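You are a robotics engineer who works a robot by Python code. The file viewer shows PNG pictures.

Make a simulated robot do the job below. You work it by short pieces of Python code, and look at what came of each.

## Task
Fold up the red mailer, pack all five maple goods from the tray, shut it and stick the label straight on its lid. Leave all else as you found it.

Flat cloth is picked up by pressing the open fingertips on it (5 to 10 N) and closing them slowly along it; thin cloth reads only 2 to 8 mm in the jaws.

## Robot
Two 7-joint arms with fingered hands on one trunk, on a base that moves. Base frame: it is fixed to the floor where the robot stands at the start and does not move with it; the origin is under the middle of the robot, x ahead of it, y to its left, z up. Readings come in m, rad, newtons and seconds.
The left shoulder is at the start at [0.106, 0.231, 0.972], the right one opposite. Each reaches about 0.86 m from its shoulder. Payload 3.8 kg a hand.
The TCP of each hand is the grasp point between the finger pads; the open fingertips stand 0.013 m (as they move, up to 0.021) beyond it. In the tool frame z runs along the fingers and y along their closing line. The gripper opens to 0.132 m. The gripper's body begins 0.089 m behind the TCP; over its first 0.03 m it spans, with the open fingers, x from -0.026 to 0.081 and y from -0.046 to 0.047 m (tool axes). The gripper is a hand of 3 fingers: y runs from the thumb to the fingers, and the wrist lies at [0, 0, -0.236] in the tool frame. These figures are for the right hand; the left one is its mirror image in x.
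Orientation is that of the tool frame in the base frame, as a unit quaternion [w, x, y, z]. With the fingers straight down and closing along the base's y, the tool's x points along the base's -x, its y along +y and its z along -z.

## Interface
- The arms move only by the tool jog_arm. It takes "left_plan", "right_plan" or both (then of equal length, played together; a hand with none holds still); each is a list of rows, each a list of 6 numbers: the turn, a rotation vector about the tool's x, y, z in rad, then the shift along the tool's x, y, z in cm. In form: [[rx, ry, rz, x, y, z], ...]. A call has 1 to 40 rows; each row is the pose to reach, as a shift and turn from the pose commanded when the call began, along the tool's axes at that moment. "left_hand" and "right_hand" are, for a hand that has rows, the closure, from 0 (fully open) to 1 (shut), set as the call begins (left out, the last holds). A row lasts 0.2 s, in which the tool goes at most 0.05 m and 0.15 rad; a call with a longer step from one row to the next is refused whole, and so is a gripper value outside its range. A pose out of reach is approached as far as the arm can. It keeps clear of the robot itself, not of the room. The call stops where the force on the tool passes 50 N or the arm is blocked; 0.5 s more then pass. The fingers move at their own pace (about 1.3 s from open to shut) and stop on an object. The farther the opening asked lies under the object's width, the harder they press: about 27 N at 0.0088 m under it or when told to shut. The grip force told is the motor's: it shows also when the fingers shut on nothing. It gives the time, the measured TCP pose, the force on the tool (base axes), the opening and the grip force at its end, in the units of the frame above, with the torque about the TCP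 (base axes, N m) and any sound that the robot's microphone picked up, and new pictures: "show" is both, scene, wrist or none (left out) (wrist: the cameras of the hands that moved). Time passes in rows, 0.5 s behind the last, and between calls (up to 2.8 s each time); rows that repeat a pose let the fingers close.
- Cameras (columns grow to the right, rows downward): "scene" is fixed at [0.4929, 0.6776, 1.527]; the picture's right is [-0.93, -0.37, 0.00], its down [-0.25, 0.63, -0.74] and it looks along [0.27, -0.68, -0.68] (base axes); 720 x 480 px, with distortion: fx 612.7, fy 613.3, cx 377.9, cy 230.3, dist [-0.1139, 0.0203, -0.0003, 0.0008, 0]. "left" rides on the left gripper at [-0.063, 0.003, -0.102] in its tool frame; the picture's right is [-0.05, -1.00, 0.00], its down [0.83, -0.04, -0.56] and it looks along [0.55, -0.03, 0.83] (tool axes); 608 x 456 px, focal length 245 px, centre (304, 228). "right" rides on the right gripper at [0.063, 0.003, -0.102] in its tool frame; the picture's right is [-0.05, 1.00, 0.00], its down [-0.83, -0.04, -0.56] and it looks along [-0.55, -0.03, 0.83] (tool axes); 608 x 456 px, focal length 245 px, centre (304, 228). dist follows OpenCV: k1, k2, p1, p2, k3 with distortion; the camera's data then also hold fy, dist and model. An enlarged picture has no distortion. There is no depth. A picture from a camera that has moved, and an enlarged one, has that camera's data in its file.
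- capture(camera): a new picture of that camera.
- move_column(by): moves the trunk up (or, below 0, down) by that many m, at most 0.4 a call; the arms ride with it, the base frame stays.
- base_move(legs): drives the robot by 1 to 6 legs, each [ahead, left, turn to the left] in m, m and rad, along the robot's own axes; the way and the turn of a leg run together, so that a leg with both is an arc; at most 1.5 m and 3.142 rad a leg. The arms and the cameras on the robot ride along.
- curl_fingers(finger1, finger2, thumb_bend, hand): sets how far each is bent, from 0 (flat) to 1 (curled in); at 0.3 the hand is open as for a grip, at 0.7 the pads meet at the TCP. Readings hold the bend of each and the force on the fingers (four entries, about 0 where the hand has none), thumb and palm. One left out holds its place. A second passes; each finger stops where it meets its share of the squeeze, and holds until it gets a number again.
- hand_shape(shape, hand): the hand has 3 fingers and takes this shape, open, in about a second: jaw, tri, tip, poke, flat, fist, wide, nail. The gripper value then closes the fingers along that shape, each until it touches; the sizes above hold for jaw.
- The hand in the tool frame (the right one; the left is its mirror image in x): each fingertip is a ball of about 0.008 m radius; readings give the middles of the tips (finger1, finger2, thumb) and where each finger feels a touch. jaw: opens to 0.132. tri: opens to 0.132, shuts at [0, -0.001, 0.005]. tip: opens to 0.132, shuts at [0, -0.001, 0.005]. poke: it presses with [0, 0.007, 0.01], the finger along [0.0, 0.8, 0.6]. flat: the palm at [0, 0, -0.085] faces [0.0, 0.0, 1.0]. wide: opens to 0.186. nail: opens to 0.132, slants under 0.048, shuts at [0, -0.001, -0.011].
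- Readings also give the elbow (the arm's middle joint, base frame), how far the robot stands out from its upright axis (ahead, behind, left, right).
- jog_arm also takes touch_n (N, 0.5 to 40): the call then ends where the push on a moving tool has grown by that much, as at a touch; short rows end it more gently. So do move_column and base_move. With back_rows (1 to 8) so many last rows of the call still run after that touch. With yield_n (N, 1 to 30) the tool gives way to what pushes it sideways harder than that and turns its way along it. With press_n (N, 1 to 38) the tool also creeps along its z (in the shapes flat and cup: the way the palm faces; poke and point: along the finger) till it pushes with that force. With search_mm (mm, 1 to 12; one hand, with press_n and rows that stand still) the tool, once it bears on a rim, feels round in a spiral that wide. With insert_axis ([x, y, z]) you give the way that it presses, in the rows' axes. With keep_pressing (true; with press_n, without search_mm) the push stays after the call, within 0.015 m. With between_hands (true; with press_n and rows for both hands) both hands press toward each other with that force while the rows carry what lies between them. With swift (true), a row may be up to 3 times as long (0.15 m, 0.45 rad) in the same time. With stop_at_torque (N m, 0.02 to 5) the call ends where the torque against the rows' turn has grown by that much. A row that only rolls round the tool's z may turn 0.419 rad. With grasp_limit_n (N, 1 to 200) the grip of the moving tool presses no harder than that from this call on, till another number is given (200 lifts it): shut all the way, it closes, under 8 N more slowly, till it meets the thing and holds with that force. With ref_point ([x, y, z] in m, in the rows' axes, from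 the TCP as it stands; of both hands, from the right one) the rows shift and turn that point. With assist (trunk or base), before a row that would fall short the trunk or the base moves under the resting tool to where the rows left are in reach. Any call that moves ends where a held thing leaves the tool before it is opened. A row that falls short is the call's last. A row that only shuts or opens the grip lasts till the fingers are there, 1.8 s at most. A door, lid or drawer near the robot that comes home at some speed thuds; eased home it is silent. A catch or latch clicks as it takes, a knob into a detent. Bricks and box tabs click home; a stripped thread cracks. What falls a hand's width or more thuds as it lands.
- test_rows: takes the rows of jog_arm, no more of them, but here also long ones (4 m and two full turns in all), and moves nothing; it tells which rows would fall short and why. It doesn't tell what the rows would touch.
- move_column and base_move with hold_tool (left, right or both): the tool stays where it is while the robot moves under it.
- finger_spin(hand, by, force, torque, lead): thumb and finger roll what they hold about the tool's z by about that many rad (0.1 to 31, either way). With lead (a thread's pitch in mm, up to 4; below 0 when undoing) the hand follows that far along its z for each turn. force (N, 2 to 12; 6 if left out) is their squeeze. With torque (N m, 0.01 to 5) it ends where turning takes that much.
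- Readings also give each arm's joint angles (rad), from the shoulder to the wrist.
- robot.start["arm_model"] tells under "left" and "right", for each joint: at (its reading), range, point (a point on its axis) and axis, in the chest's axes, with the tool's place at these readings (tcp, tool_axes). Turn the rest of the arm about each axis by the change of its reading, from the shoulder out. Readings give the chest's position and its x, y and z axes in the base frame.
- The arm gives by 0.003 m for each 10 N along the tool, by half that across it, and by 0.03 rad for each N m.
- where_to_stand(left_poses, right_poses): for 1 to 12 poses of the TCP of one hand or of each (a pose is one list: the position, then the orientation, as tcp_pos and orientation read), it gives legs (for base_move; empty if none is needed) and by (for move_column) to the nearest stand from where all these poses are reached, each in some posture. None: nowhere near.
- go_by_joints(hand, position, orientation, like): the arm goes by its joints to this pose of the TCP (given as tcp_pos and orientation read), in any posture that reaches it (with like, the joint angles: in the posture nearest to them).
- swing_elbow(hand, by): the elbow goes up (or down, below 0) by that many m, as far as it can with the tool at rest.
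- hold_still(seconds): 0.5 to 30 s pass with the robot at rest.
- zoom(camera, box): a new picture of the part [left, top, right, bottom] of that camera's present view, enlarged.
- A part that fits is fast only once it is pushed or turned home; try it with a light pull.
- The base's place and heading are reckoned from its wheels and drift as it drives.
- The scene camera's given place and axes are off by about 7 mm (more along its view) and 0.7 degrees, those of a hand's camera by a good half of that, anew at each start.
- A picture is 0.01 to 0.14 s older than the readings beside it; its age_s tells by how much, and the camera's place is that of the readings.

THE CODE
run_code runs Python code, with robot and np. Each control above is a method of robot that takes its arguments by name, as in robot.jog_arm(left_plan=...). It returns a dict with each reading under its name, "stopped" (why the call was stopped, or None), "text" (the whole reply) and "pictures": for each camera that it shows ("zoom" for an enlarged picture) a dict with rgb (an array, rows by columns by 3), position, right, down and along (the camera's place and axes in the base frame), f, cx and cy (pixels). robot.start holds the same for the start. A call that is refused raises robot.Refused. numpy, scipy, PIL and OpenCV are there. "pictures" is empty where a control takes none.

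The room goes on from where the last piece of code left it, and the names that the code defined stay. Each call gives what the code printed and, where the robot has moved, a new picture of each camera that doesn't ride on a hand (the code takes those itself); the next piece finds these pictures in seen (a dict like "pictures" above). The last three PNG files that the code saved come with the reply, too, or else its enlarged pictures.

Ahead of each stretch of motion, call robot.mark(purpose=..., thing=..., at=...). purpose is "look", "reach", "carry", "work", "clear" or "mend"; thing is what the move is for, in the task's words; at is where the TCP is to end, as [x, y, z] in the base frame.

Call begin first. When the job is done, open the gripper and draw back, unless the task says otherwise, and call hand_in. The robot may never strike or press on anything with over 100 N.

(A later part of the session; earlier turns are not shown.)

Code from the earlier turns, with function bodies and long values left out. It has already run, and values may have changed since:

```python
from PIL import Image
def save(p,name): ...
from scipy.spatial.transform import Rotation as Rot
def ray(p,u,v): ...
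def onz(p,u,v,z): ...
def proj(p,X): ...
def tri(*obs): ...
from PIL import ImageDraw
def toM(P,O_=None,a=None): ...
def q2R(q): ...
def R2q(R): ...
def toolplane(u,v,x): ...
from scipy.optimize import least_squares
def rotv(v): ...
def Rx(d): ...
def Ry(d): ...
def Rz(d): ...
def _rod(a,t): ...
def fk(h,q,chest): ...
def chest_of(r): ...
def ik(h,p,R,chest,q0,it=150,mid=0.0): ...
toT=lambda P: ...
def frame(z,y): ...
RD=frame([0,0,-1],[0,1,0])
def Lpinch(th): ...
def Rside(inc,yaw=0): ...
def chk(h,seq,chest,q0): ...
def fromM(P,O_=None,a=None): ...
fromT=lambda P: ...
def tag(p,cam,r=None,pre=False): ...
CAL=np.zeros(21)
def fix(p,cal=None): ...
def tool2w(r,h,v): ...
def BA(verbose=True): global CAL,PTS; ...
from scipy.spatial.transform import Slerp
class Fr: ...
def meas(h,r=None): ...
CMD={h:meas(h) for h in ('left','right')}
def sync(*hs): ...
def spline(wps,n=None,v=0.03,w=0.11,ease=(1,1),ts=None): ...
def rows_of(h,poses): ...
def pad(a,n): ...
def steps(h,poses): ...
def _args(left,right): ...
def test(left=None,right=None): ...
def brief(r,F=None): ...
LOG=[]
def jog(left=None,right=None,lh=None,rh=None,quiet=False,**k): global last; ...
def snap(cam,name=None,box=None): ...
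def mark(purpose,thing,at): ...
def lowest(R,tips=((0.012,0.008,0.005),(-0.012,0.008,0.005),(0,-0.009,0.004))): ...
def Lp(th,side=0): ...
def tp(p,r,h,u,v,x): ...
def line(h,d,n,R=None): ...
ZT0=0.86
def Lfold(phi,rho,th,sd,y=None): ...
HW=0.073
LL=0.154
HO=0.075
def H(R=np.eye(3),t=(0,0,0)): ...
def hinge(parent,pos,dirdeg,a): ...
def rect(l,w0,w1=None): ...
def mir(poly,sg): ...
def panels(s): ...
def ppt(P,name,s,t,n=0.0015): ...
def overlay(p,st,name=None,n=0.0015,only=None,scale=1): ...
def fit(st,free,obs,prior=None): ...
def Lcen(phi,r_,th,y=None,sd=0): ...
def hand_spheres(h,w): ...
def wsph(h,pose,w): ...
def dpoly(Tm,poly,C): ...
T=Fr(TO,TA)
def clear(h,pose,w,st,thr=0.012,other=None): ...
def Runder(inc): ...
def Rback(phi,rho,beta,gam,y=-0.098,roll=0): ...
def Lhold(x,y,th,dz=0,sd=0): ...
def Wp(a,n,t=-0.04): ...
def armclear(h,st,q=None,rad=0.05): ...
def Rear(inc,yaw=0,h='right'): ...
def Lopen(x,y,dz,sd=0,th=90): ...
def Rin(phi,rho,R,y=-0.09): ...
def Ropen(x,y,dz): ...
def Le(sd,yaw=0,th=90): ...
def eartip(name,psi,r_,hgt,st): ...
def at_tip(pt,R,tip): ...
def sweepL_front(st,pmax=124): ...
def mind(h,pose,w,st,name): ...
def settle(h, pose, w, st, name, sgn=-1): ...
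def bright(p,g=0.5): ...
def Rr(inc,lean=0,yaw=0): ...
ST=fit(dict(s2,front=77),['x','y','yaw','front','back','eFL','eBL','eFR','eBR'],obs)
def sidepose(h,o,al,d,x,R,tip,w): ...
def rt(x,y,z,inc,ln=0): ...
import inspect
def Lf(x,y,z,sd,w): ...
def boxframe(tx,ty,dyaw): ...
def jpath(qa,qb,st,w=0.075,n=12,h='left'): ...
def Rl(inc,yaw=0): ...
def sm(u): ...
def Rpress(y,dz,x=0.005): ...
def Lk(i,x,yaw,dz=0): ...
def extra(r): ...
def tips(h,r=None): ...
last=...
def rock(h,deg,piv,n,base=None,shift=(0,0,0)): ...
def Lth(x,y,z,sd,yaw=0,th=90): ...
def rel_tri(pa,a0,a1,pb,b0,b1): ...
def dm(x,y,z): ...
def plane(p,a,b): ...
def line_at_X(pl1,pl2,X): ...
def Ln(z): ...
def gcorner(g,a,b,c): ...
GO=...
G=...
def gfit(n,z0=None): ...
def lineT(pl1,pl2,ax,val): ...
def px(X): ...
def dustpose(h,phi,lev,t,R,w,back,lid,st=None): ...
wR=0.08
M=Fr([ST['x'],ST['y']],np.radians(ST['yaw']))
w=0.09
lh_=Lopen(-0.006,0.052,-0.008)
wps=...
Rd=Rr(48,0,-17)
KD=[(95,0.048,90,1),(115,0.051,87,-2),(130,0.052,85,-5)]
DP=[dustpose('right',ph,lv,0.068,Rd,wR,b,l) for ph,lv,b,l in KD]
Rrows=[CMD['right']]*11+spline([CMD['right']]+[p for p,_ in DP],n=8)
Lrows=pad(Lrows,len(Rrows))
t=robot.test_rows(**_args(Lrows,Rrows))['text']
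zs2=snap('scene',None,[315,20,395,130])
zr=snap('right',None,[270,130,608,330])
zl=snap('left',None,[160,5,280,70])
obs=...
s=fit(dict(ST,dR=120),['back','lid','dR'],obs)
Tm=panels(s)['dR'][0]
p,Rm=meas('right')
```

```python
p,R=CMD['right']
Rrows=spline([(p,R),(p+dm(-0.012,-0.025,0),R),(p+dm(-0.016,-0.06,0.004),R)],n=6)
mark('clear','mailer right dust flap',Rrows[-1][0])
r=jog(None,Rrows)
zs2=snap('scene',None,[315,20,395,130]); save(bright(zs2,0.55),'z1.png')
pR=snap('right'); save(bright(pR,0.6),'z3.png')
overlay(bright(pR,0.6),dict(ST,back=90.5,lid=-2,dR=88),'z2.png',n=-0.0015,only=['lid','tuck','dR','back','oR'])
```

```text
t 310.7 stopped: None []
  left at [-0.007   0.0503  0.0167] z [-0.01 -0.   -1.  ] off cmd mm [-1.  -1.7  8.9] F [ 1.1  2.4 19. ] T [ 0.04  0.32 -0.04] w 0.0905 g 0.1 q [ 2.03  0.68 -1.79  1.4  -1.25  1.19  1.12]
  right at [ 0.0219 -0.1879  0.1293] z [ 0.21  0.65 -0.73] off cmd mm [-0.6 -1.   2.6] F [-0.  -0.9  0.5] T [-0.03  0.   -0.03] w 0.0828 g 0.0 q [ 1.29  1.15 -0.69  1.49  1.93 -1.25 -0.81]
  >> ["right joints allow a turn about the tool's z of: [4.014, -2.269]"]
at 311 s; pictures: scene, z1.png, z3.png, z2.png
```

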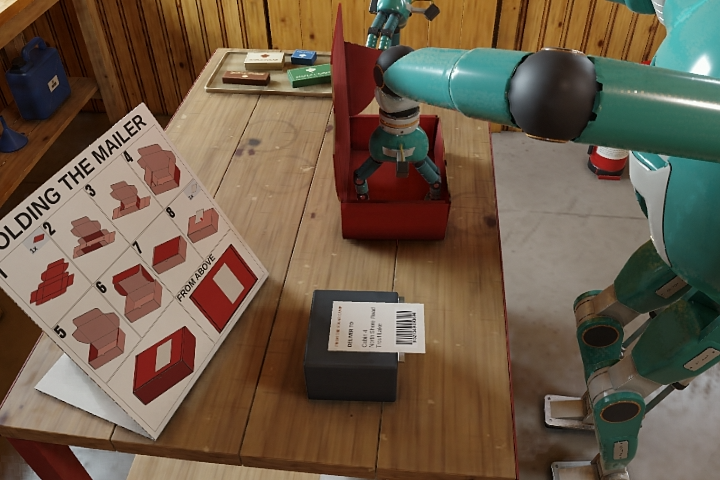

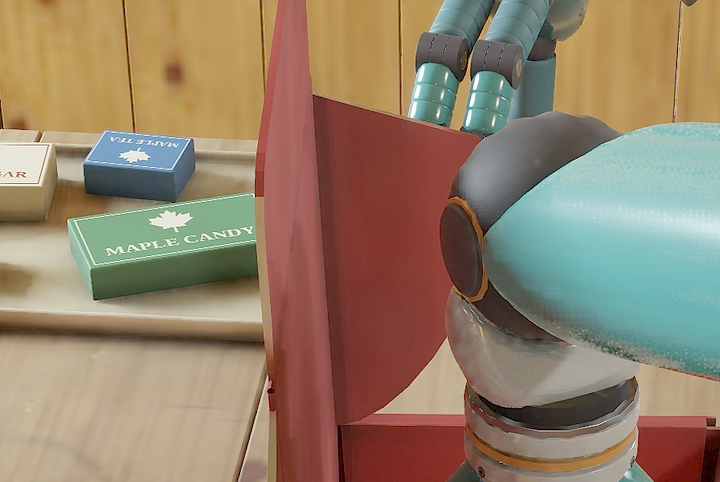

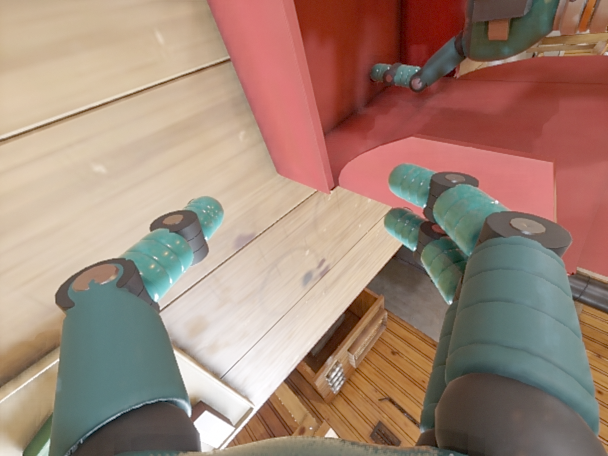

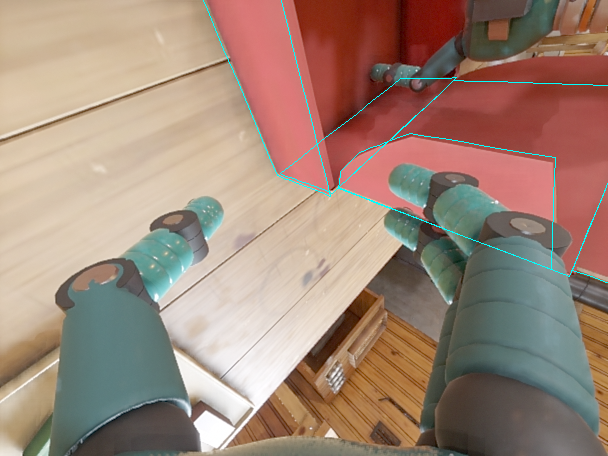

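```python
ST.update(fit(dict(ST,dR=90),['back','lid','dR'],[(pR,553,162,'dR',0.0645,0.125,-0.0015),(pR,413,137,'dR',0.0645,0.066,-0.0015),(pR,568,273,'dR',0,0.1467,-0.0015),(pR,339,185,'dR',0,0.002,-0.0015),(zs2,314,94,'dR',0,0.1467,0),(zs2,343,426,'dR',0,0.002,0),(zs2,272,387,'lid',LL,0.1125,0)]))
rx,ry,rh=last['robot x, y, heading']; B0=Fr([rx,ry],rh); B1=boxframe(-0.20,-0.635,10)
def ride(pose,A,B): return B.P(A.inv(pose[0]),A.R.T@pose[1])
print(np.round(CAL,4))
ch0=chest_of(last)
def gpose(n,z,tilt=0,dx=0,dy=0,roll=0):
    g=G[n]; Rg=Rz(g[2]); return T.P(np.array([g[0],g[1],z])+Rg@np.array([dx,dy,0]),Rg@Rx(roll)@Ry(-tilt)@RD)
q=np.array(last['right_joint angles'])
for n in ('candy','sugar','fudge','tea','toffee'):
    for tilt in (0,8,15):
        ps=ride(gpose(n,0.022,tilt),B1,B0); qq,e,pts=ik('right',*ps,ch0,[1.4,1.0,-1.0,1.2,1.4,-1.4,-0.5])
        print(n,tilt,np.round(qq,2),round(e,4),'wrist dist',round(np.linalg.norm(pts[5]-pts[1]),3))
```

```text
{'back': 92.8, 'lid': -5.6, 'dR': 85.3} res mm [  2.1   0.7  -1.6  -1.4 -13.3  -2.2  -0.9   0.7  -0.9   0.9  -0.9  -0.4   1.6   1.7]
[-0.0054  0.0027 -0.0099 -0.0009 -0.0008 -0.0018  0.0001 -0.0031 -0.0013  0.0043 -0.0019 -0.0031 -0.0034 -0.0012  0.0084 -0.0027 -0.0013  0.0009 -0.0045
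 -0.0014  0.0005]
candy 0 [ 1.37  1.25 -1.    1.55  1.52 -1.55 -1.19] 0.0 wrist dist 0.484
candy 8 [ 1.3   1.34 -0.97  1.7   1.47 -1.4  -1.14] 0.0 wrist dist 0.455
candy 15 [ 1.23  1.41 -0.95  1.81  1.42 -1.25 -1.09] 0.0001 wrist dist 0.431
sugar 0 [ 1.57  0.94 -1.05  0.66  1.45 -1.56 -1.43] 0.0002 wrist dist 0.606
sugar 8 [ 1.46  1.08 -1.01  0.98  1.43 -1.44 -1.26] 0.0001 wrist dist 0.575
sugar 15 [ 1.39  1.18 -0.99  1.18  1.39 -1.31 -1.16] 0.0 wrist dist 0.548
fudge 0 [ 1.73  0.62 -1.12  0.19  1.43 -1.53 -1.42] 0.0018 wrist dist 0.623
fudge 8 [ 1.58  0.88 -1.06  0.81  1.37 -1.45 -1.09] 0.0 wrist dist 0.593
fudge 15 [ 1.51  0.98 -1.05  1.06  1.3  -1.36 -0.95] 0.0 wrist dist 0.565
tea 0 [ 1.34  1.29 -0.97  1.32  1.53 -1.54 -0.97] 0.0 wrist dist 0.527
tea 8 [ 1.27  1.38 -0.96  1.5   1.47 -1.4  -0.86] 0.0001 wrist dist 0.495
tea 15 [ 1.23  1.44 -0.96  1.64  1.38 -1.28 -0.76] 0.0 wrist dist 0.467
toffee 0 [ 1.15  1.56 -0.92  1.8   1.61 -1.43 -0.86] 0.0001 wrist dist 0.432
toffee 8 [ 1.1   1.64 -0.91  1.93  1.52 -1.27 -0.78] 0.0 wrist dist 0.401
toffee 15 [ 1.05  1.72 -0.92  2.04  1.42 -1.13 -0.68] 0.0001 wrist dist 0.375
at 311 s; pictures: none, as the robot has not moved
```

```python
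ST.update(fit(dict(ST,dR=90),['back','lid','dR'],[(pR,553,162,'dR',0.0645,0.125,-0.0015),(pR,413,137,'dR',0.0645,0.066,-0.0015),(pR,339,185,'dR',0,0.002,-0.0015),(zs2,314,94,'dR',0,0.1467,0),(zs2,343,426,'dR',0,0.002,0),(zs2,272,387,'lid',LL,0.1125,0)]))
Rt=ride(gpose('candy',0.115,0,dx=-0.01),B1,B0); Lt=ride(T.P([0.02,-0.24,0.17],Lp(90,28)),B1,B0)
print(np.round(T.inv(Rt[0]),3),np.round(T.inv(Lt[0]),3))
Lrows=spline([CMD['left'],Lopen(-0.006,0.052,0.012),Lopen(-0.008,0.054,0.085),M.P([-0.06,0.13,0.16],Lp(90,12)),Lt],n=15,ts=[1,2.5,3,7])
Rrows=spline([CMD['right'],(CMD['right'][0]+dm(-0.02,-0.06,0.0),M.R@Rr(60,0,-8)),Rt],n=15)
print(steps('left',Lrows),steps('right',Rrows),[(i,c) for i,x in enumerate(Lrows[2:]) for c in clear('left',x,0.1,ST,0.005)],[(i,c) for i,x in enumerate(Rrows) for c in clear('right',x,0.08,ST,0.01)])
for u in np.linspace(0,1,6):
    Bu=Fr(B0.O[:2]*(1-u)+B1.O[:2]*u,B0.a*(1-u)+B1.a*u); print(round(u,1),clear('left',ride(Lt,B0,Bu),0.1,ST,0.05),clear('right',ride(Rt,B0,Bu),0.08,ST,0.05))
t=robot.test_rows(**_args(Lrows,Rrows))['text']; print(t[:160])
if t.startswith('every'):
    mark('reach','maple candy',gpose('candy',0.115)[0])
    r=jog(Lrows,Rrows,lh=1-0.1/0.132,rh=1-0.074/0.132)
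    pL=snap('left','z1.png')
```

```text
{'back': 93.0, 'lid': -5.9, 'dR': 85.3} res mm [ 2.3  0.8 -1.4 -1.5 -1.   0.5 -0.9  0.9 -0.7 -0.4  1.5  1.8]
[ 0.154 -0.848  0.115] [-0.089 -0.163  0.17 ]
(np.float64(0.04591643420199967), 0.07616016982522293) (np.float64(0.016555160350890847), 0.06994401023684202) [] []
0.0 [] []
0.2 [] []
0.4 [] []
0.6 [] []
0.8 [] []
1.0 [] []
every row is in reach
left fingertips at the last pose, as now bent (base frame): [[0.356, 0.146, 1.02], [0.359, 0.125, 1.032], [0.464, 0.149, 1.027]]
right fin
t 314.8 stopped: None []
  left at [-0.2382  0.3619  0.171 ] z [-0.11 -0.46 -0.88] off cmd mm [-2.  -1.2  1. ] F [0.8 0.3 0.1] T [-0.02 -0.02 -0.02] w 0.0996 g 0.2 q [ 2.09  2.2  -1.67  2.18 -0.82  1.48  0.21]
  right at [-0.0494 -0.3396  0.115 ] z [ 0.01  0.02 -1.  ] off cmd mm [-1.  -0.1  0. ] F [-0.5 -0.1 -0.3] T [-0.02 -0.02  0.01] w 0.0744 g 0.1 q [ 1.45  1.33 -0.87  1.62  1.61 -1.72 -1.18]
  >> ["left joints allow a turn about the tool's z of: [3.316, -2.793]", "right joints allow a turn about the tool's z of: [4.189, -1.745]"]
at 315 s; pictures: scene, z1.png
```

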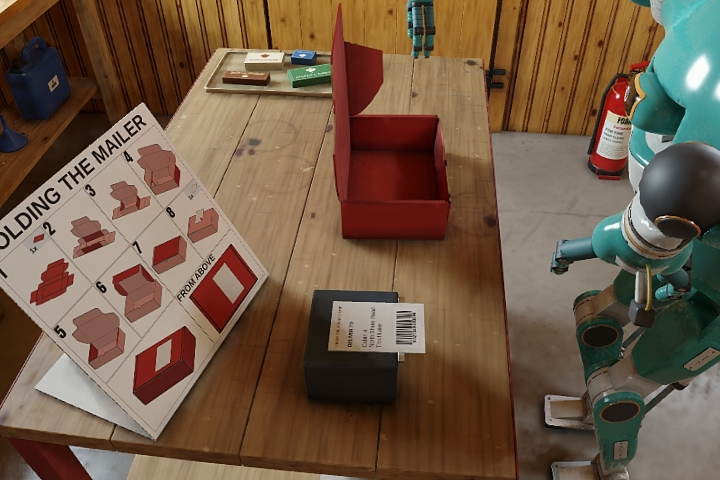

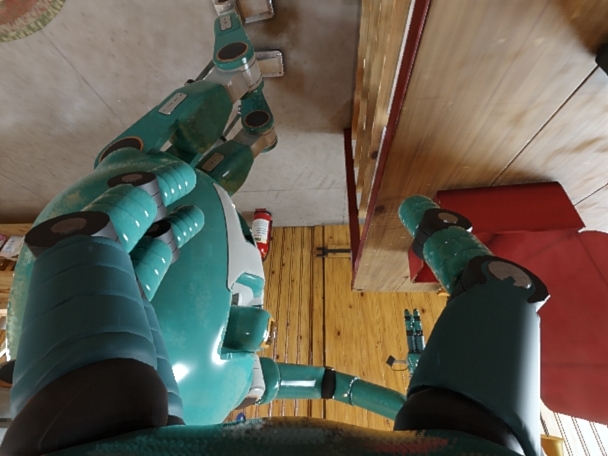

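```python
q=fix(pL)
for nm,uv,Y in (('kneeL',(260,52),-0.43),('kneeR',(277,138),-0.61),('toeR',(284,62),-0.6),('chest',(264,290),-0.5),('chestlow',(250,235),-0.48),('chest_hi',(270,325),-0.45),('leg',(345,131),-0.99),('shelf',(353,100),-0.7)):
    o,d=ray(q,*uv); o=T.inv(o); d=T.R.T@d; print(nm,np.round(o+d*(Y-o[1])/d[1],3))
d=B0.inv(B1.O); th=B1.a-B0.a; leg=Rz(-np.degrees(th)/2)@d; print(d,th,leg)
```

```text
kneeL [-0.267 -0.43  -0.546]
kneeR [-0.242 -0.61  -0.393]
toeR [-0.245 -0.6   -0.814]
chest [-0.201 -0.5    0.127]
chestlow [-0.235 -0.48   0.024]
chest_hi [-0.172 -0.45   0.192]
leg [ 0.014 -0.99  -0.849]
shelf [ 0.026 -0.7   -0.684]
[ 0.1664 -0.1197  0.    ] 0.15770651430242594 [ 0.1565 -0.1324  0.    ]
at 315 s; pictures: none, as the robot has not moved
```

```python
mark('reach','maple candy',gpose('candy',0.115)[0])
r=robot.base_move(legs=[[0.158,-0.128,0.158]]); last=r; LOG.append(r); sync('left','right'); brief(r,T); print(extra(r),r['robot x, y, heading'])
rx,ry,rh=r['robot x, y, heading']; print('robot T',np.round(T.inv(np.array([rx,ry,ZT0])),4),np.degrees(rh-T.a))
pR=snap('right'); pL=snap('left')
def goverlay(p,name,names=None,g=0.8):
    q=fix(p); im=Image.fromarray(np.asarray(bright(p,g)['rgb']).astype(np.uint8)); d=ImageDraw.Draw(im)
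    for n in (names or G):
        pts=[tuple(proj(q,gcorner(G[n],a,b,1))[0]) for a,b in ((-1,-1),(-1,1),(1,1),(1,-1),(-1,-1))]; d.line(pts,fill=(255,0,255))
    im.save(name)
goverlay(pR,'z1.png'); overlay(bright(pL,0.7),ST,'z2.png',n=0)
```

```text
t 320.7 stopped: stopped in leg 1: the robot was blocked (the scanner: something stands in the base's way); the commanded pose is now the measured one []
  left at [-0.0072 -0.2262  0.1714] z [-0.02 -0.47 -0.88] off cmd mm [0. 0. 0.] F [-0.4 -0.2  0.3] T [0.02 0.02 0.03] w 0.0996 g 0.0 q [ 2.09  2.2  -1.67  2.18 -0.82  1.48  0.21]
  right at [ 0.3174 -0.8766  0.1134] z [ 0.01  0.02 -1.  ] off cmd mm [0. 0. 0.] F [-0.1  0.1 -0.7] T [-0.01  0.   -0.01] w 0.0744 g 0.0 q [ 1.46  1.33 -0.87  1.61  1.61 -1.73 -1.18]
['stops so far: 1', "stopped in leg 1: the robot was blocked (the scanner: something stands in the base's way); the commanded pose is now the measured one"] [0.3905, -0.3303, 0.421]
robot T [-0.2408 -0.614   0.    ] 7.83957587032132
at 321 s; pictures: scene, z1.png, z2.png
```

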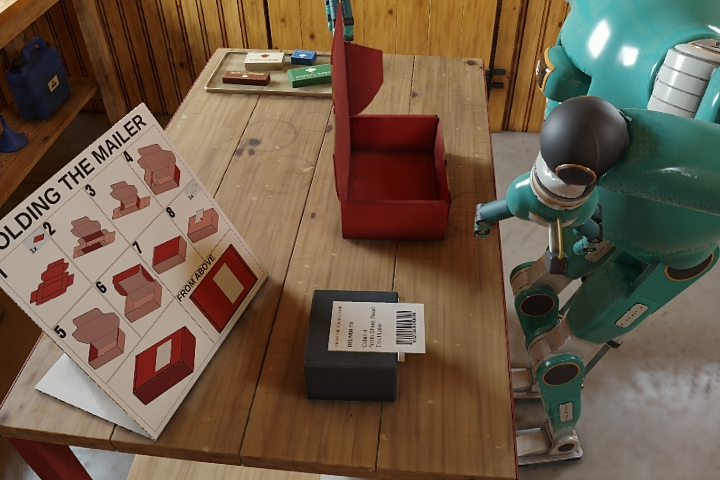

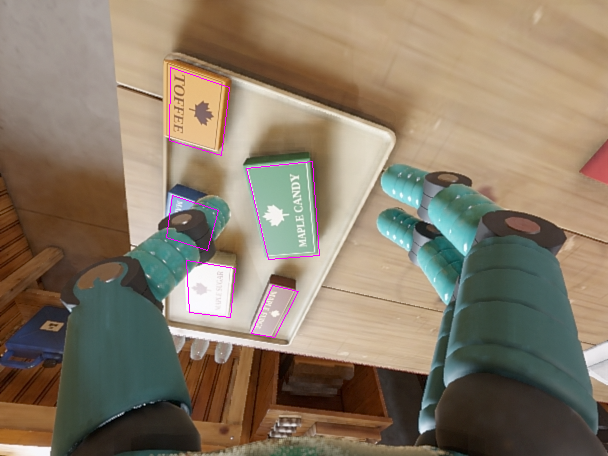

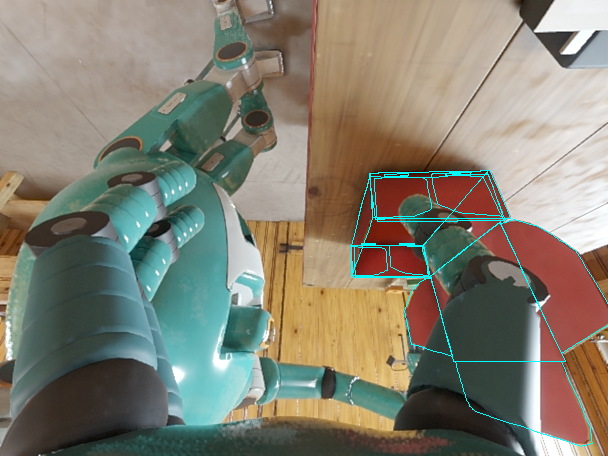

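```python
GR2=snap('right',None,[150,45,330,180]); save(GR2,'z1.png')
GR3=snap('right',None,[155,170,355,350]); save(GR3,'z2.png')
zl=snap('left',None,[340,155,520,290]); save(bright(zl,0.7),'z3.png')
```

```text
at 321 s; pictures: z1.png, z2.png, z3.png
```

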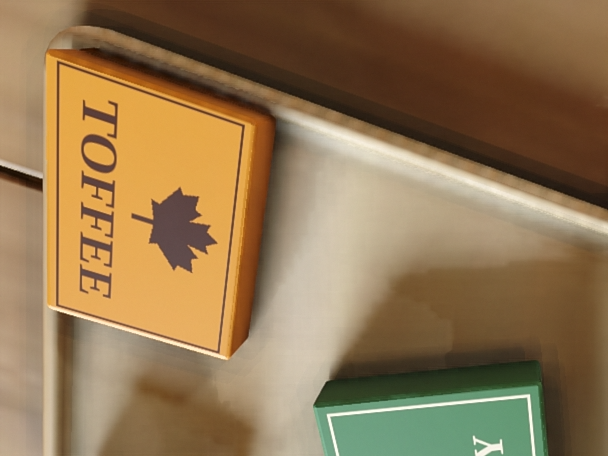

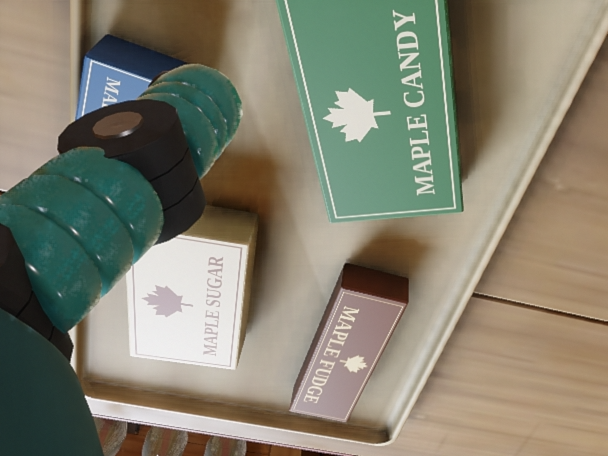

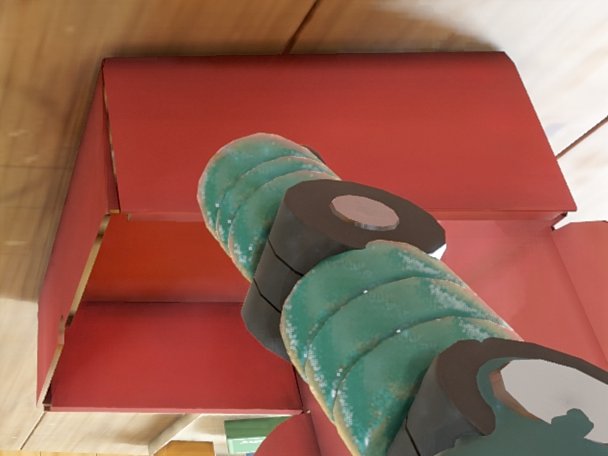

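```python
go=[(GR2,314,405,'candy',-1,-1,1),(GR2,542,381,'candy',-1,1,1),(GR2,325,381,'candy',-1,-1,0),(GR2,539,361,'candy',-1,1,0),(GR3,330,223,'candy',1,-1,1),(GR3,464,211,'candy',1,1,1),
(GR3,341,286,'fudge',-1,-1,1),(GR3,409,301,'fudge',-1,1,1),(GR3,344,424,'fudge',1,1,1),(GR3,289,410,'fudge',1,-1,1),(GR3,345,264,'fudge',-1,-1,0),
(GR3,130,357,'sugar',1,-1,1),(GR3,235,370,'sugar',1,1,1),(GR3,249,241,'sugar',-1,1,1),(GR3,256,213,'sugar',-1,1,0),(GR3,85,55,'tea',-1,-1,1),(GR3,107,34,'tea',-1,-1,0)]
P=panels(ST)
pts=[(p,u,v,gcorner(G[n],a,b,c)) for p,u,v,n,a,b,c in go]+[(zl,104,59,ppt(P,'oL',0,0.0808,-0.0015)),(zl,508,53,ppt(P,'oL',0,-0.0808,-0.0015)),(zl,576,209,ppt(P,'oL',HO,-0.0808,-0.0015)),(zl,121,211,ppt(P,'oL',HO,0.0808,-0.0015)),(zl,42,404,ppt(P,'front',HW,0.1218,0))]
c0=T.p([0.3,-0.7,0])
def mv(x,X): return c0+Rz(x[2])@(X-c0)+[x[0],x[1],x[3]]
def res(x): return np.concatenate([(proj(fix(p),mv(x,X))[0]-[u,v])/p['f']*np.linalg.norm(X-p['position'])*1000 for p,u,v,X in pts])
rr=least_squares(res,[0,0,0,0],x_scale=[.001,.001,.1,.001],loss='soft_l1'); print(rr.x,np.round(rr.fun,1))
rr3=least_squares(lambda x:res([*x,0]),[0,0,0],x_scale=[.001,.001,.1],loss='soft_l1'); print(rr3.x,np.round(rr3.fun,1))
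```

```text
[ 0.0002 -0.0025 -0.3494 -0.0009] [ 0.4  0.2 -0.6  0.9  0.8  0.5 -0.4  0.4  0.1 -0.6 -1.  -0.1  0.1  0.1 -0.6  0.7  1.3 -1.8 -0.1 -0.2 -0.3 -1.1 -0.4 -1.4 -0.1 -0.9 -0.2  0.9  0.9  0.1  0.9
 -0.1  0.3  0.  -0.7  0.   0.  -0.2  0.6  1.4  0.6  1.1 -1.5  3.2]
[-0.0003 -0.0025 -0.3843] [ 0.5 -0.  -0.1  0.6  0.9  0.2 -0.   0.1  0.2 -0.5 -0.6  0.1  0.2  0.4 -0.3  1.   1.3 -1.3 -0.1  0.4 -0.1 -0.8 -0.7 -1.  -0.2 -0.5 -0.2  1.1  0.9  0.3  0.6
 -0.3  0.1 -0.2 -0.9  0.5  0.2  0.5  0.8  2.3  0.4  1.7 -1.9  4. ]
at 321 s; pictures: none, as the robot has not moved
```

```python
_fix0=fix
def fix(p,cal=None): return p if p.get('fixed') else _fix0(p,cal)
def frozen(p,x):
    q=dict(fix(p)); q['position']=mv(x,np.array(q['position']))
    for k in ('right','down','along'): q[k]=Rz(x[2])@np.array(q[k])
    q['fixed']=True; return q
def apply_drift(x):
    global T,M,CAL
    for n in GO: GO[n]=[(frozen(o[0],x),*o[1:]) for o in GO[n]]
    T=Fr(mv(x,T.O)[:2],T.a+np.radians(x[2])); M=Fr(mv(x,M.O)[:2],M.a+np.radians(x[2])); ST.update(x=M.O[0],y=M.O[1],yaw=np.degrees(M.a))
    cc=np.array([0.24,-0.27,0]); new=mv(x,cc+[CAL[18],CAL[19],0])-cc; CAL=CAL.copy(); CAL[18:20]=new[:2]; CAL[20]+=np.radians(x[2])
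apply_drift([*rr3.x,0])
for p,u,v,n,a,b,c in go: GO[n].append((p,u,v,a,b,c))
GO['toffee']=[o for o in GO['toffee'][:10]]+[(GR2,47,50,-1,-1,1),(GR2,256,116,-1,1,1),(GR2,229,360,1,1,1),(GR2,48,308,1,-1,1),(GR2,275,118,-1,1,0),(GR2,247,338,1,1,0)]
for n in G: gfit(n,0.0062)
q=fix(GR2)
for uv in ((48,400),(52,330),(300,100),(500,178)): print(uv,np.round(T.inv(onz(q,*uv,ZT0+0.0138)),4))
zs=snap('scene',None,[215,42,350,100]); goverlay(zs,'z1.png')
zs=snap('scene',None,[320,0,480,250]); overlay(bright(zs,0.7),ST,'z2.png',n=0)
```

```text
candy [ 0.3772 -0.8747 23.1918  0.0993  0.0543  0.0168  0.0062] rms 0.45
tea [ 0.4112 -0.9581 -6.0981  0.0494  0.0394  0.0171  0.0062] rms 0.24
sugar [ 0.4969 -0.9313  4.4044  0.0851  0.0492  0.019   0.0062] rms 0.43
fudge [ 0.521  -0.8535 -2.9184  0.0997  0.0314  0.0152  0.0062] rms 0.41
toffee [ 0.3129 -0.9594  0.3717  0.0491  0.0393  0.0173  0.0062] rms 0.83
(48, 400) [ 0.3648 -0.9831  0.0138]
(52, 330) [ 0.3467 -0.9822  0.0138]
(300, 100) [ 0.2829 -0.9343  0.0138]
(500, 178) [ 0.2839 -0.891   0.0138]
at 321 s; pictures: z1.png, z2.png
```

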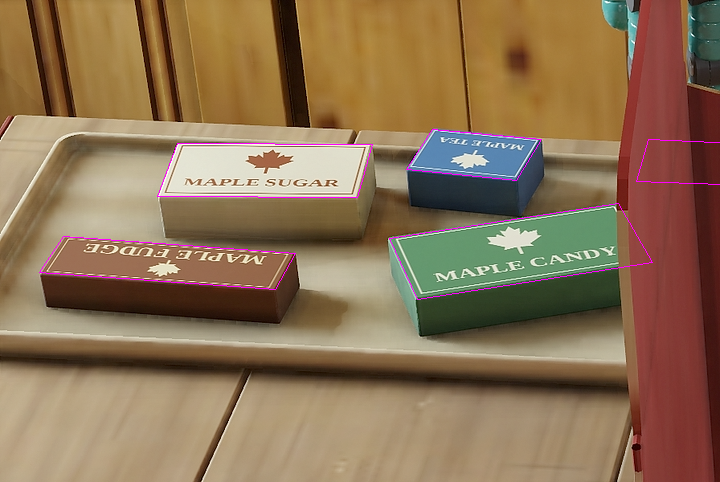

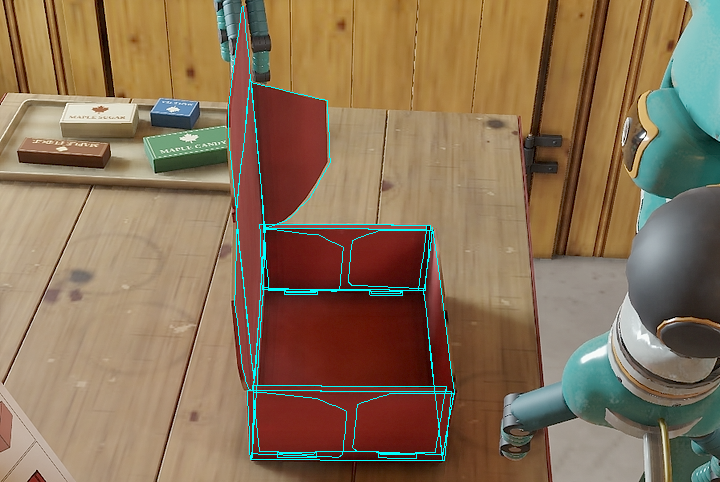

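```python
def goods_clear(pose,w,skip=(),thr=0.004):
    C,r_,N=wsph('right',pose,w); Ct=T.inv(C); out=[]
    for n,g in G.items():
        if n in skip: continue
        loc=(Ct-[g[0],g[1],g[6]+g[5]/2])@Rz(g[2]); h=np.array(g[3:6])/2; d=np.linalg.norm(loc-np.clip(loc,-h,h),axis=1)-r_; i=d.argmin()
        if d[i]<thr: out.append((n,N[i],round(1000*d[i],1)))
    for nm,lo,hi in (('rimR',(0.28,-0.9838,0),(0.603,-0.9808,0.0142)),('rimL',(0.28,-0.809,0),(0.603,-0.806,0.0135)),('rimN',(0.279,-0.983,0),(0.283,-0.806,0.014)),('floor',(0.28,-0.98,0),(0.603,-0.808,0.0062))):
        d=np.linalg.norm(Ct-np.clip(Ct,lo,hi),axis=1)-r_; i=d.argmin()
        if d[i]<thr: out.append((nm,N[i],round(1000*d[i],1)))
    return out
GP={'candy':dict(z=0.0215,tilt=0,dx=0,dy=0,roll=0),'sugar':dict(z=0.025,tilt=12,dx=-0.014,dy=0.002,roll=-2),'fudge':dict(z=0.0243,tilt=13,dx=-0.027,dy=0,roll=0),
    'tea':dict(z=0.0252,tilt=8,dx=0,dy=0,roll=-3),'toffee':dict(z=0.0252,tilt=0,dx=0.002,dy=0,roll=-4)}
WO={'candy':0.074,'sugar':0.063,'fudge':0.05,'tea':0.056,'toffee':0.056}
done=[]
for n in GP:
    ps=gpose(n,**GP[n]); print(n,goods_clear(ps,WO[n],done),'| shut',goods_clear(ps,G[n][4]+0.002,done+[n]),[np.round(T.inv(ps[0]+ps[1]@np.array(t))[2],4) for t in ((0.012,G[n][4]/2+0.008,0.005),(-0.012,G[n][4]/2+0.008,0.005),(0,-G[n][4]/2-0.008,0.005))],robot.test_rows(**_args(None,[ps]))['text'].split('\n')[0][:150]); done.append(n)
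g=gpose('candy',**GP['candy'])
Rrows=spline([CMD['right'],(g[0]+T.R@np.array([-0.006,0,0.045]),g[1]),g],n=8,ts=[3,3])
mark('reach','maple candy',g[0])
r=jog(None,Rrows,quiet=True); brief(r,T)
pR=snap('right'); goverlay(pR,'z1.png')
```

```text
candy [('floor', 'f1_tip', np.float64(2.8))] | shut [('floor', 'f1_tip', np.float64(2.8))] [np.float64(0.0165), np.float64(0.0165), np.float64(0.0165)] every row is in reach
sugar [('floor', 'f1_tip', np.float64(2.5))] | shut [('floor', 'f1_tip', np.float64(2.7))] [np.float64(0.0165), np.float64(0.0215), np.float64(0.0213)] every row is in reach
fudge [('rimL', 'f1_d', np.float64(2.2)), ('floor', 'f1_tip', np.float64(3.0))] | shut [('floor', 'f1_tip', np.float64(3.0))] [np.float64(0.0167), np.float64(0.0221), np.float64(0.0194)] every row is in reach
tea [('floor', 'f1_tip', np.float64(3.0))] | shut [('rimR', 'th_tip', np.float64(0.6)), ('floor', 'f1_tip', np.float64(3.4))] [np.float64(0.0171), np.float64(0.0205), np.float64(0.0217)] every row is in reach
toffee [('floor', 'f1_tip', np.float64(4.0))] | shut [('rimR', 'th_tip', np.float64(1.6))] [np.float64(0.0183), np.float64(0.0183), np.float64(0.0221)] every row is in reach
  >> ["right joints allow a turn about the tool's z of: [4.363, -1.571]", 'stops so far: 1']
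t 322.7 stopped: None []
  left at [-0.0093 -0.226   0.1714] z [-0.01 -0.47 -0.88] off cmd mm [0. 0. 0.] F [-0.   0.9 -0.2] T [ 0.01 -0.01  0.03] w 0.0996 g 0.0 q [ 2.09  2.2  -1.67  2.18 -0.82  1.48  0.21]
  right at [ 0.3774 -0.8744  0.0213] z [ 0.   -0.01 -1.  ] off cmd mm [ 0.2  0.3 -0.2] F [ 0.9 -0.2  0.3] T [-0.03  0.04 -0.03] w 0.0744 g 0.1 q [ 1.4   1.13 -0.95  1.32  1.45 -1.61 -1.36]
at 323 s; pictures: scene, z1.png
```

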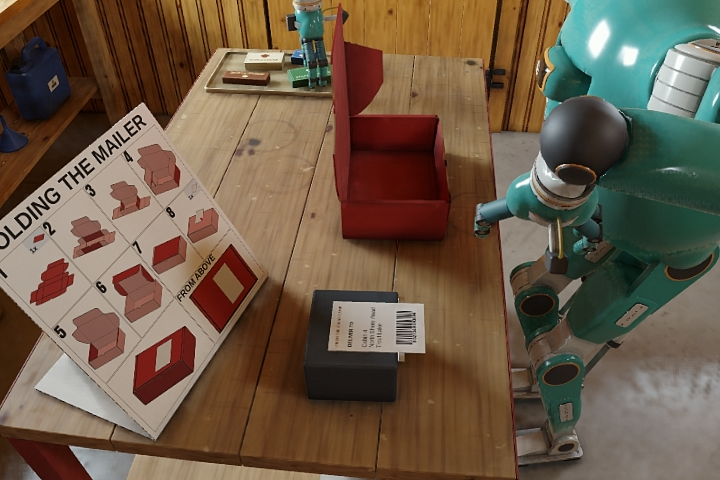

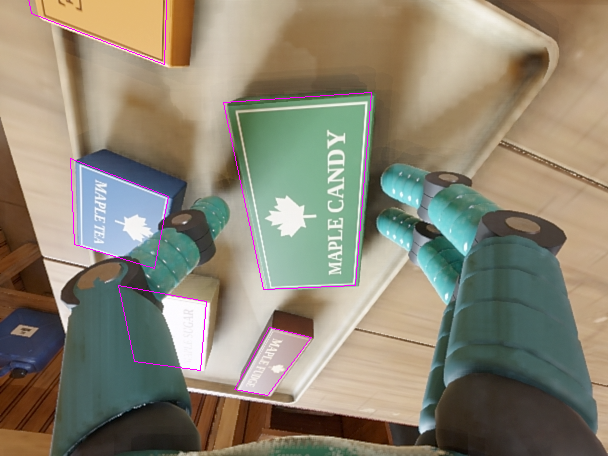

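```python
PL={'candy':(0.008,0.040,0.003),'sugar':(0.002,-0.038,0.003),'fudge':(0.008,0.040,0.003+0.0168),'tea':(0.0275,-0.038,0.003+0.019),'toffee':(-0.0245,-0.038,0.003+0.019)}
def item_pts(n):
    g=G[n]; return np.array([[a*g[3]/2,b*g[4]/2,c*g[5]] for a in np.linspace(-1,1,5) for b in (-1,0,1) for c in (0,1)])
def carry_rows(n,pose,nrows=22):
    g=G[n]; Ro=T.R@Rz(g[2]); po=T.p([g[0],g[1],g[6]]); rp=Ro.T@(pose[0]-po); rR=Ro.T@pose[1]
    def hand(p,R): return (p+R@rp,R@rR)
    x,y,z=PL[n]; xl=-0.058-min(0,rp[0])*0.3
    Rmid=T.R@Rz((g[2]+np.degrees(M.a-T.a))/2)
    ow=[(po,Ro),(po+T.R@np.array([-0.002,0,0.035]),Ro),(T.p([0.5*g[0]+0.085,0.55*g[1]-0.33,0.088]),Rmid),(M.p([xl,-0.17,0.096]),M.R),(M.p([xl+0.004,min(-0.065,y-0.02),0.096]),M.R),(M.p([x-0.004,y-0.002,0.084]),M.R),(M.p([x,y,z+0.03]),M.R),(M.p([x,y,z+0.0003]),M.R)]
    L=[np.linalg.norm(b[0]-a[0]) for a,b in zip(ow,ow[1:])]; ts=[l/v for l,v in zip(L,(0.02,0.04,0.043,0.038,0.03,0.024,0.016))]
    rows=spline([hand(*o) for o in ow],n=int(np.ceil(sum(ts)*1.17)),ts=ts)
    bad=[]; Pn=panels(ST)
    for i,(p,R) in enumerate(rows):
        Rob=R@rR.T; X=(p-Rob@rp)+item_pts(n)@Rob.T
        for k,(Tm,poly) in Pn.items():
            if k in('base',): continue
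            d=dpoly(Tm,poly,X).min()
            if d<0.010: bad.append((i,k,'item',round(1000*d)))
        bad+=[(i,*c) for c in clear('right',(p,R),g[4],ST,0.007) if c[0] not in('base','table','tray')]
    return rows,bad
def grip(n):
    r=jog(None,[CMD['right']],rh=1.0,grasp_limit_n=12,quiet=True); w=r['right_grip_width']; print('grip',w,'of',round(G[n][4],4),r['right_finger forces'],r['right_ft_force'],r['time_s']); return r
r=grip('candy')
rows,bad=carry_rows('candy',CMD['right']); print(len(rows),steps('right',rows),bad)
t=robot.test_rows(**_args(None,rows))['text']; print(t[:60])
if abs(r['right_grip_width']-G['candy'][4])<0.006 and not bad and t.startswith('every') and steps('right',rows)[0]<0.0499:
    mark('carry','maple candy',rows[-1][0]); r=jog(None,rows); print(r['right_finger forces'])
    pR=snap('right'); save(bright(pR,0.65),'z1.png')
```

```text
>> ["right joints allow a turn about the tool's z of: [4.363, -1.571]", 'stops so far: 1']
grip 0.0499 of 0.0543 [5.6, 5.4, 0.1, 0.0, 10.9, 0.0] [1.1, -0.4, -0.1] 324.4
24 (np.float64(0.05100168951165419), 0.051438048103056785) []
every row is in reach
right fingertips at the last pose, as
at 324 s; pictures: scene
```

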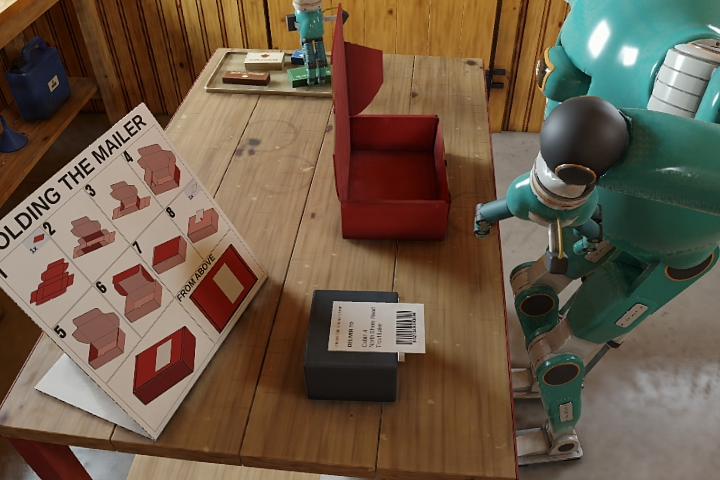

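```python
src=inspect.getsource(carry_rows).replace("sum(ts)*1.17","sum(ts)*1.26"); exec(src)
rows,bad=carry_rows('candy',CMD['right']); print(len(rows),steps('right',rows),bad)
if not bad and steps('right',rows)[0]<0.0499:
    mark('carry','maple candy',rows[-1][0]); r=jog(None,rows); print(r['right_finger forces'])
    pR=snap('right'); save(bright(pR,0.65),'z1.png')
    zb=snap('right',None,[470,60,608,300]); save(bright(zb,0.5),'z2.png')
```

```text
26 (np.float64(0.0456625067328619), 0.047481275172052355) []
t 329.9 stopped: None []
  left at [-0.1618  0.2935  0.1714] z [-0.05 -0.47 -0.88] off cmd mm [0. 0. 0.] F [ 0.  -0.2  0. ] T [ 0.01 -0.04  0.01] w 0.0996 g 0.1 q [ 2.09  2.2  -1.67  2.18 -0.82  1.48  0.21]
  right at [0.0085 0.0401 0.0185] z [-0. -0. -1.] off cmd mm [ 0.5  0.1 -0.1] F [ 0.2 -0.9  1.5] T [ 0.04 -0.03 -0.01] w 0.0502 g 12.1 q [ 1.75  0.36 -1.23  1.49  1.44 -1.6  -0.03]
  >> ["right joints allow a turn about the tool's z of: [3.142, -2.967]", 'stops so far: 1']
[5.4, 5.4, 0.0, 0.0, 11.1, 0.0]
at 330 s; pictures: scene, z1.png, z2.png
```

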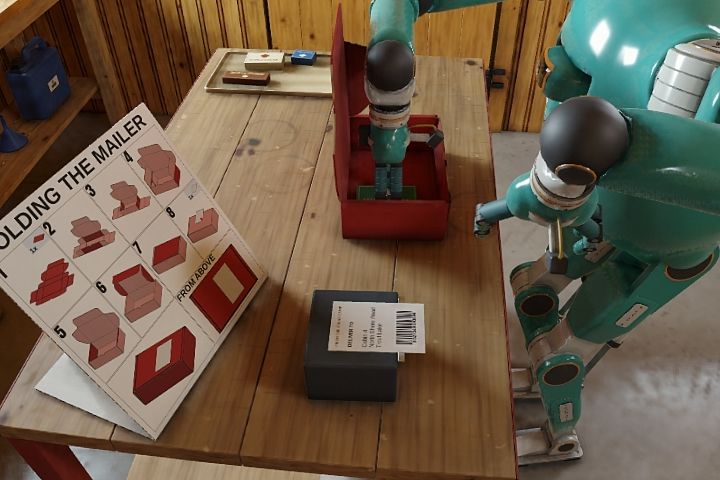

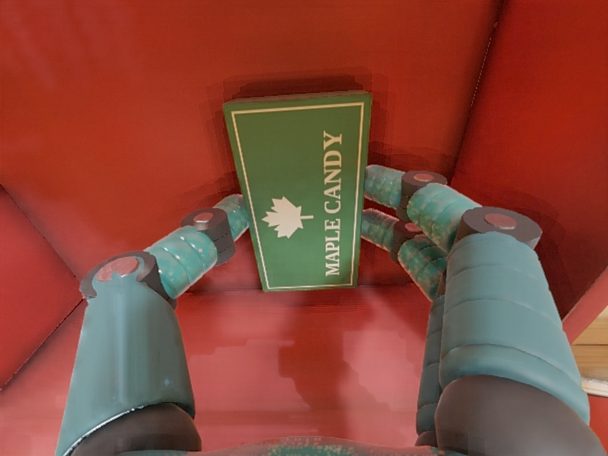

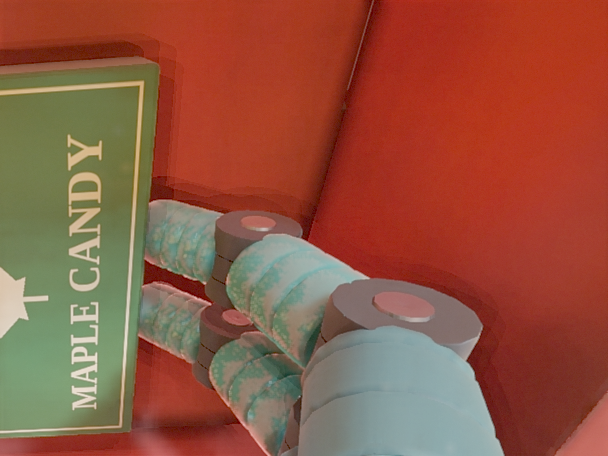

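```python
zb=snap('right',None,[465,10,515,100]); save(bright(zb,0.45),'z2.png')
def fetch_rows(n,prev,w):
    p,R=CMD['right']; pm=M.inv(p); g=gpose(n,**GP[n]); hov=(g[0]-g[1][:,2]*0.04,g[1])
    Rb=M.R@RD; Rm_=Slerp([0,1],Rot.from_matrix([Rb,g[1]]))([0.7]).as_matrix()[0]
    gt=T.inv(g[0])
    wps=[(p,R),(p+[0,0,max(0.03,0.06-pm[2])],R),(M.p([min(pm[0],0.0)-0.03,pm[1]-0.012,0.105]),Slerp([0,1],Rot.from_matrix([R,Rb]))([0.5]).as_matrix()[0]),(M.p([-0.052,min(-0.07,pm[1]-0.055),0.118]),Rb),(M.p([-0.05,-0.19,0.118]),Rb),(T.p([0.5*gt[0]+0.085,0.55*gt[1]-0.335,0.10]),Rm_),hov]
    L=[np.linalg.norm(b[0]-a[0]) for a,b in zip(wps,wps[1:])]; ts=[l/v for l,v in zip(L,(0.024,0.032,0.04,0.043,0.043,0.036))]
    rows=[(p,R)]+spline(wps,n=int(np.ceil(sum(ts)*1.24)),ts=ts)
    bad=[(i,*c) for i,x in enumerate(rows) for c in clear('right',x,w,ST,0.005) if c[0] not in('base','table','tray')]
    return rows,bad
packed=['candy']
rows,bad=fetch_rows('sugar','candy',0.066); print(len(rows),steps('right',rows),bad)
t=robot.test_rows(**_args(None,rows))['text']; print(t[:60])
if not bad and t.startswith('every') and steps('right',rows)[0]<0.0499:
    mark('reach','maple sugar',gpose('sugar',**GP['sugar'])[0]); r=jog(None,rows,rh=1-0.065/0.132,quiet=True); brief(r,T)
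    pR=snap('right'); goverlay(pR,'z1.png',[n for n in G if n not in packed])
```

```text
25 (np.float64(0.04670243624384249), 0.02615264077056932) []
every row is in reach
right fingertips at the last pose, as 
  >> ["right joints allow a turn about the tool's z of: [4.363, -1.571]", 'stops so far: 1']
t 336.1 stopped: None []
  left at [-0.0092 -0.226   0.1714] z [-0.01 -0.47 -0.88] off cmd mm [ 0.1 -0.   0. ] F [-0.5  0.5  0. ] T [ 0.02 -0.02 -0.04] w 0.0996 g 0.0 q [ 2.09  2.2  -1.67  2.18 -0.82  1.48  0.21]
  right at [ 0.475  -0.9283  0.0647] z [ 0.21 -0.02 -0.98] off cmd mm [0.6 1.4 0.6] F [ 0.4 -0.6 -0.4] T [0.02 0.02 0.  ] w 0.0645 g 0.1 q [ 1.54  1.07 -0.97  0.95  1.36 -1.46 -1.31]
at 336 s; pictures: scene, z2.png, z1.png
```

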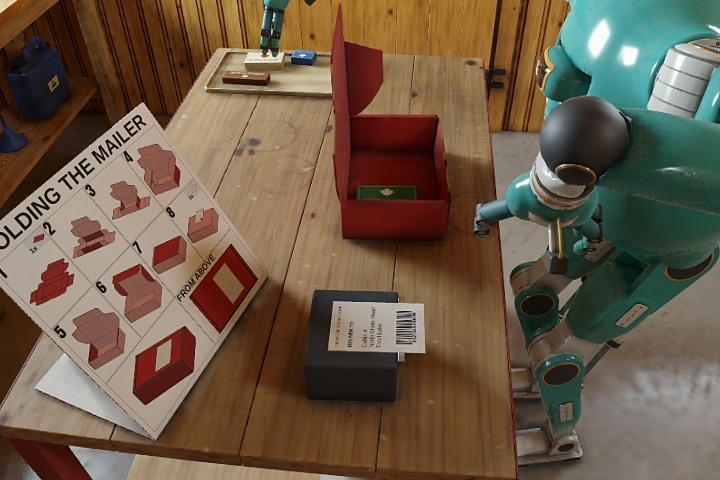

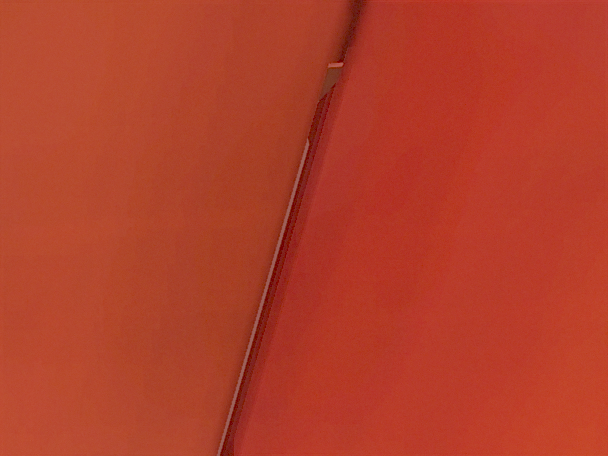

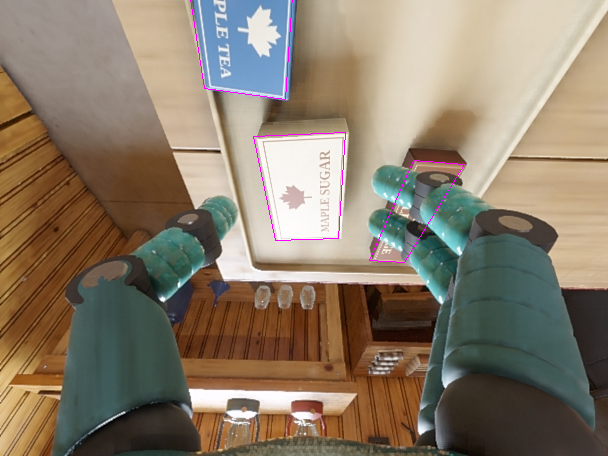

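```python
def pick_place(n,word):
    g=gpose(n,**GP[n]); rows=spline([CMD['right'],g],n=4,ease=(0,1))
    r=jog(None,rows,quiet=True); print('down',np.round(T.inv(meas('right')[0]),4),r['right_ft_force'],r['right_finger forces'])
    if np.linalg.norm(r['right_ft_force'])>5: print('contact'); return False
    r=grip(n); print([np.round(T.inv(meas('right')[0]+meas('right')[1]@np.array(t)),4) for t in r['right_fingertips']])
    rows,bad=carry_rows(n,CMD['right']); print(len(rows),steps('right',rows),bad)
    t=robot.test_rows(**_args(None,rows))['text']; print(t[:60])
    if -0.0065<r['right_grip_width']-G[n][4]<0.002 and not bad and t.startswith('every') and steps('right',rows)[0]<0.0499 and np.linalg.norm(r['right_ft_force'])<5:
        mark('carry',word,rows[-1][0]); r=jog(None,rows); print(r['right_finger forces']); return True
    return False
ok=pick_place('sugar','maple sugar')
pR=snap('right'); save(bright(pR,0.65),'z1.png')
```

```text
>> ["right joints allow a turn about the tool's z of: [4.363, -1.571]", 'stops so far: 1']
down [ 0.481  -0.9292  0.0266] [0.4, 1.1, 0.1] [0.0, 0.0, 0.0, 0.0, 0.0, 0.0]
  >> ["right joints allow a turn about the tool's z of: [4.363, -1.571]", 'stops so far: 1']
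grip 0.0446 of 0.0492 [5.5, 5.4, 0.1, 0.1, 11.0, 0.1] [0.5, 0.3, -0.3] 339.0
[array([ 0.4682, -0.8995,  0.0183]), array([ 0.4914, -0.8979,  0.0225]), array([ 0.4841, -0.9603,  0.0237])]
27 (np.float64(0.048380175525881225), 0.00033759934434324576) []
every row is in reach
right fingertips at the last pose, as 
t 344.7 stopped: None []
  left at [-0.162   0.2934  0.1716] z [-0.05 -0.47 -0.88] off cmd mm [-0.3 -0.1  0.2] F [-0.5 -0.   0.5] T [ 0.01 -0.04  0.01] w 0.0996 g 0.1 q [ 2.09  2.2  -1.67  2.18 -0.82  1.48  0.21]
  right at [-0.012  -0.0364  0.0236] z [ 0.21 -0.03 -0.98] off cmd mm [ 0.  -0.4  1.5] F [ 0.  -0.9  4.8] T [ 0.04 -0.05  0.01] w 0.0444 g 11.4 q [ 1.76  0.59 -1.33  1.95  1.3  -1.6   0.22]
  >> ["right joints allow a turn about the tool's z of: [2.967, -3.142]", 'stops so far: 1']
[5.3, 5.6, 0.0, 0.1, 11.8, 0.0]
at 345 s; pictures: scene, z1.png
```

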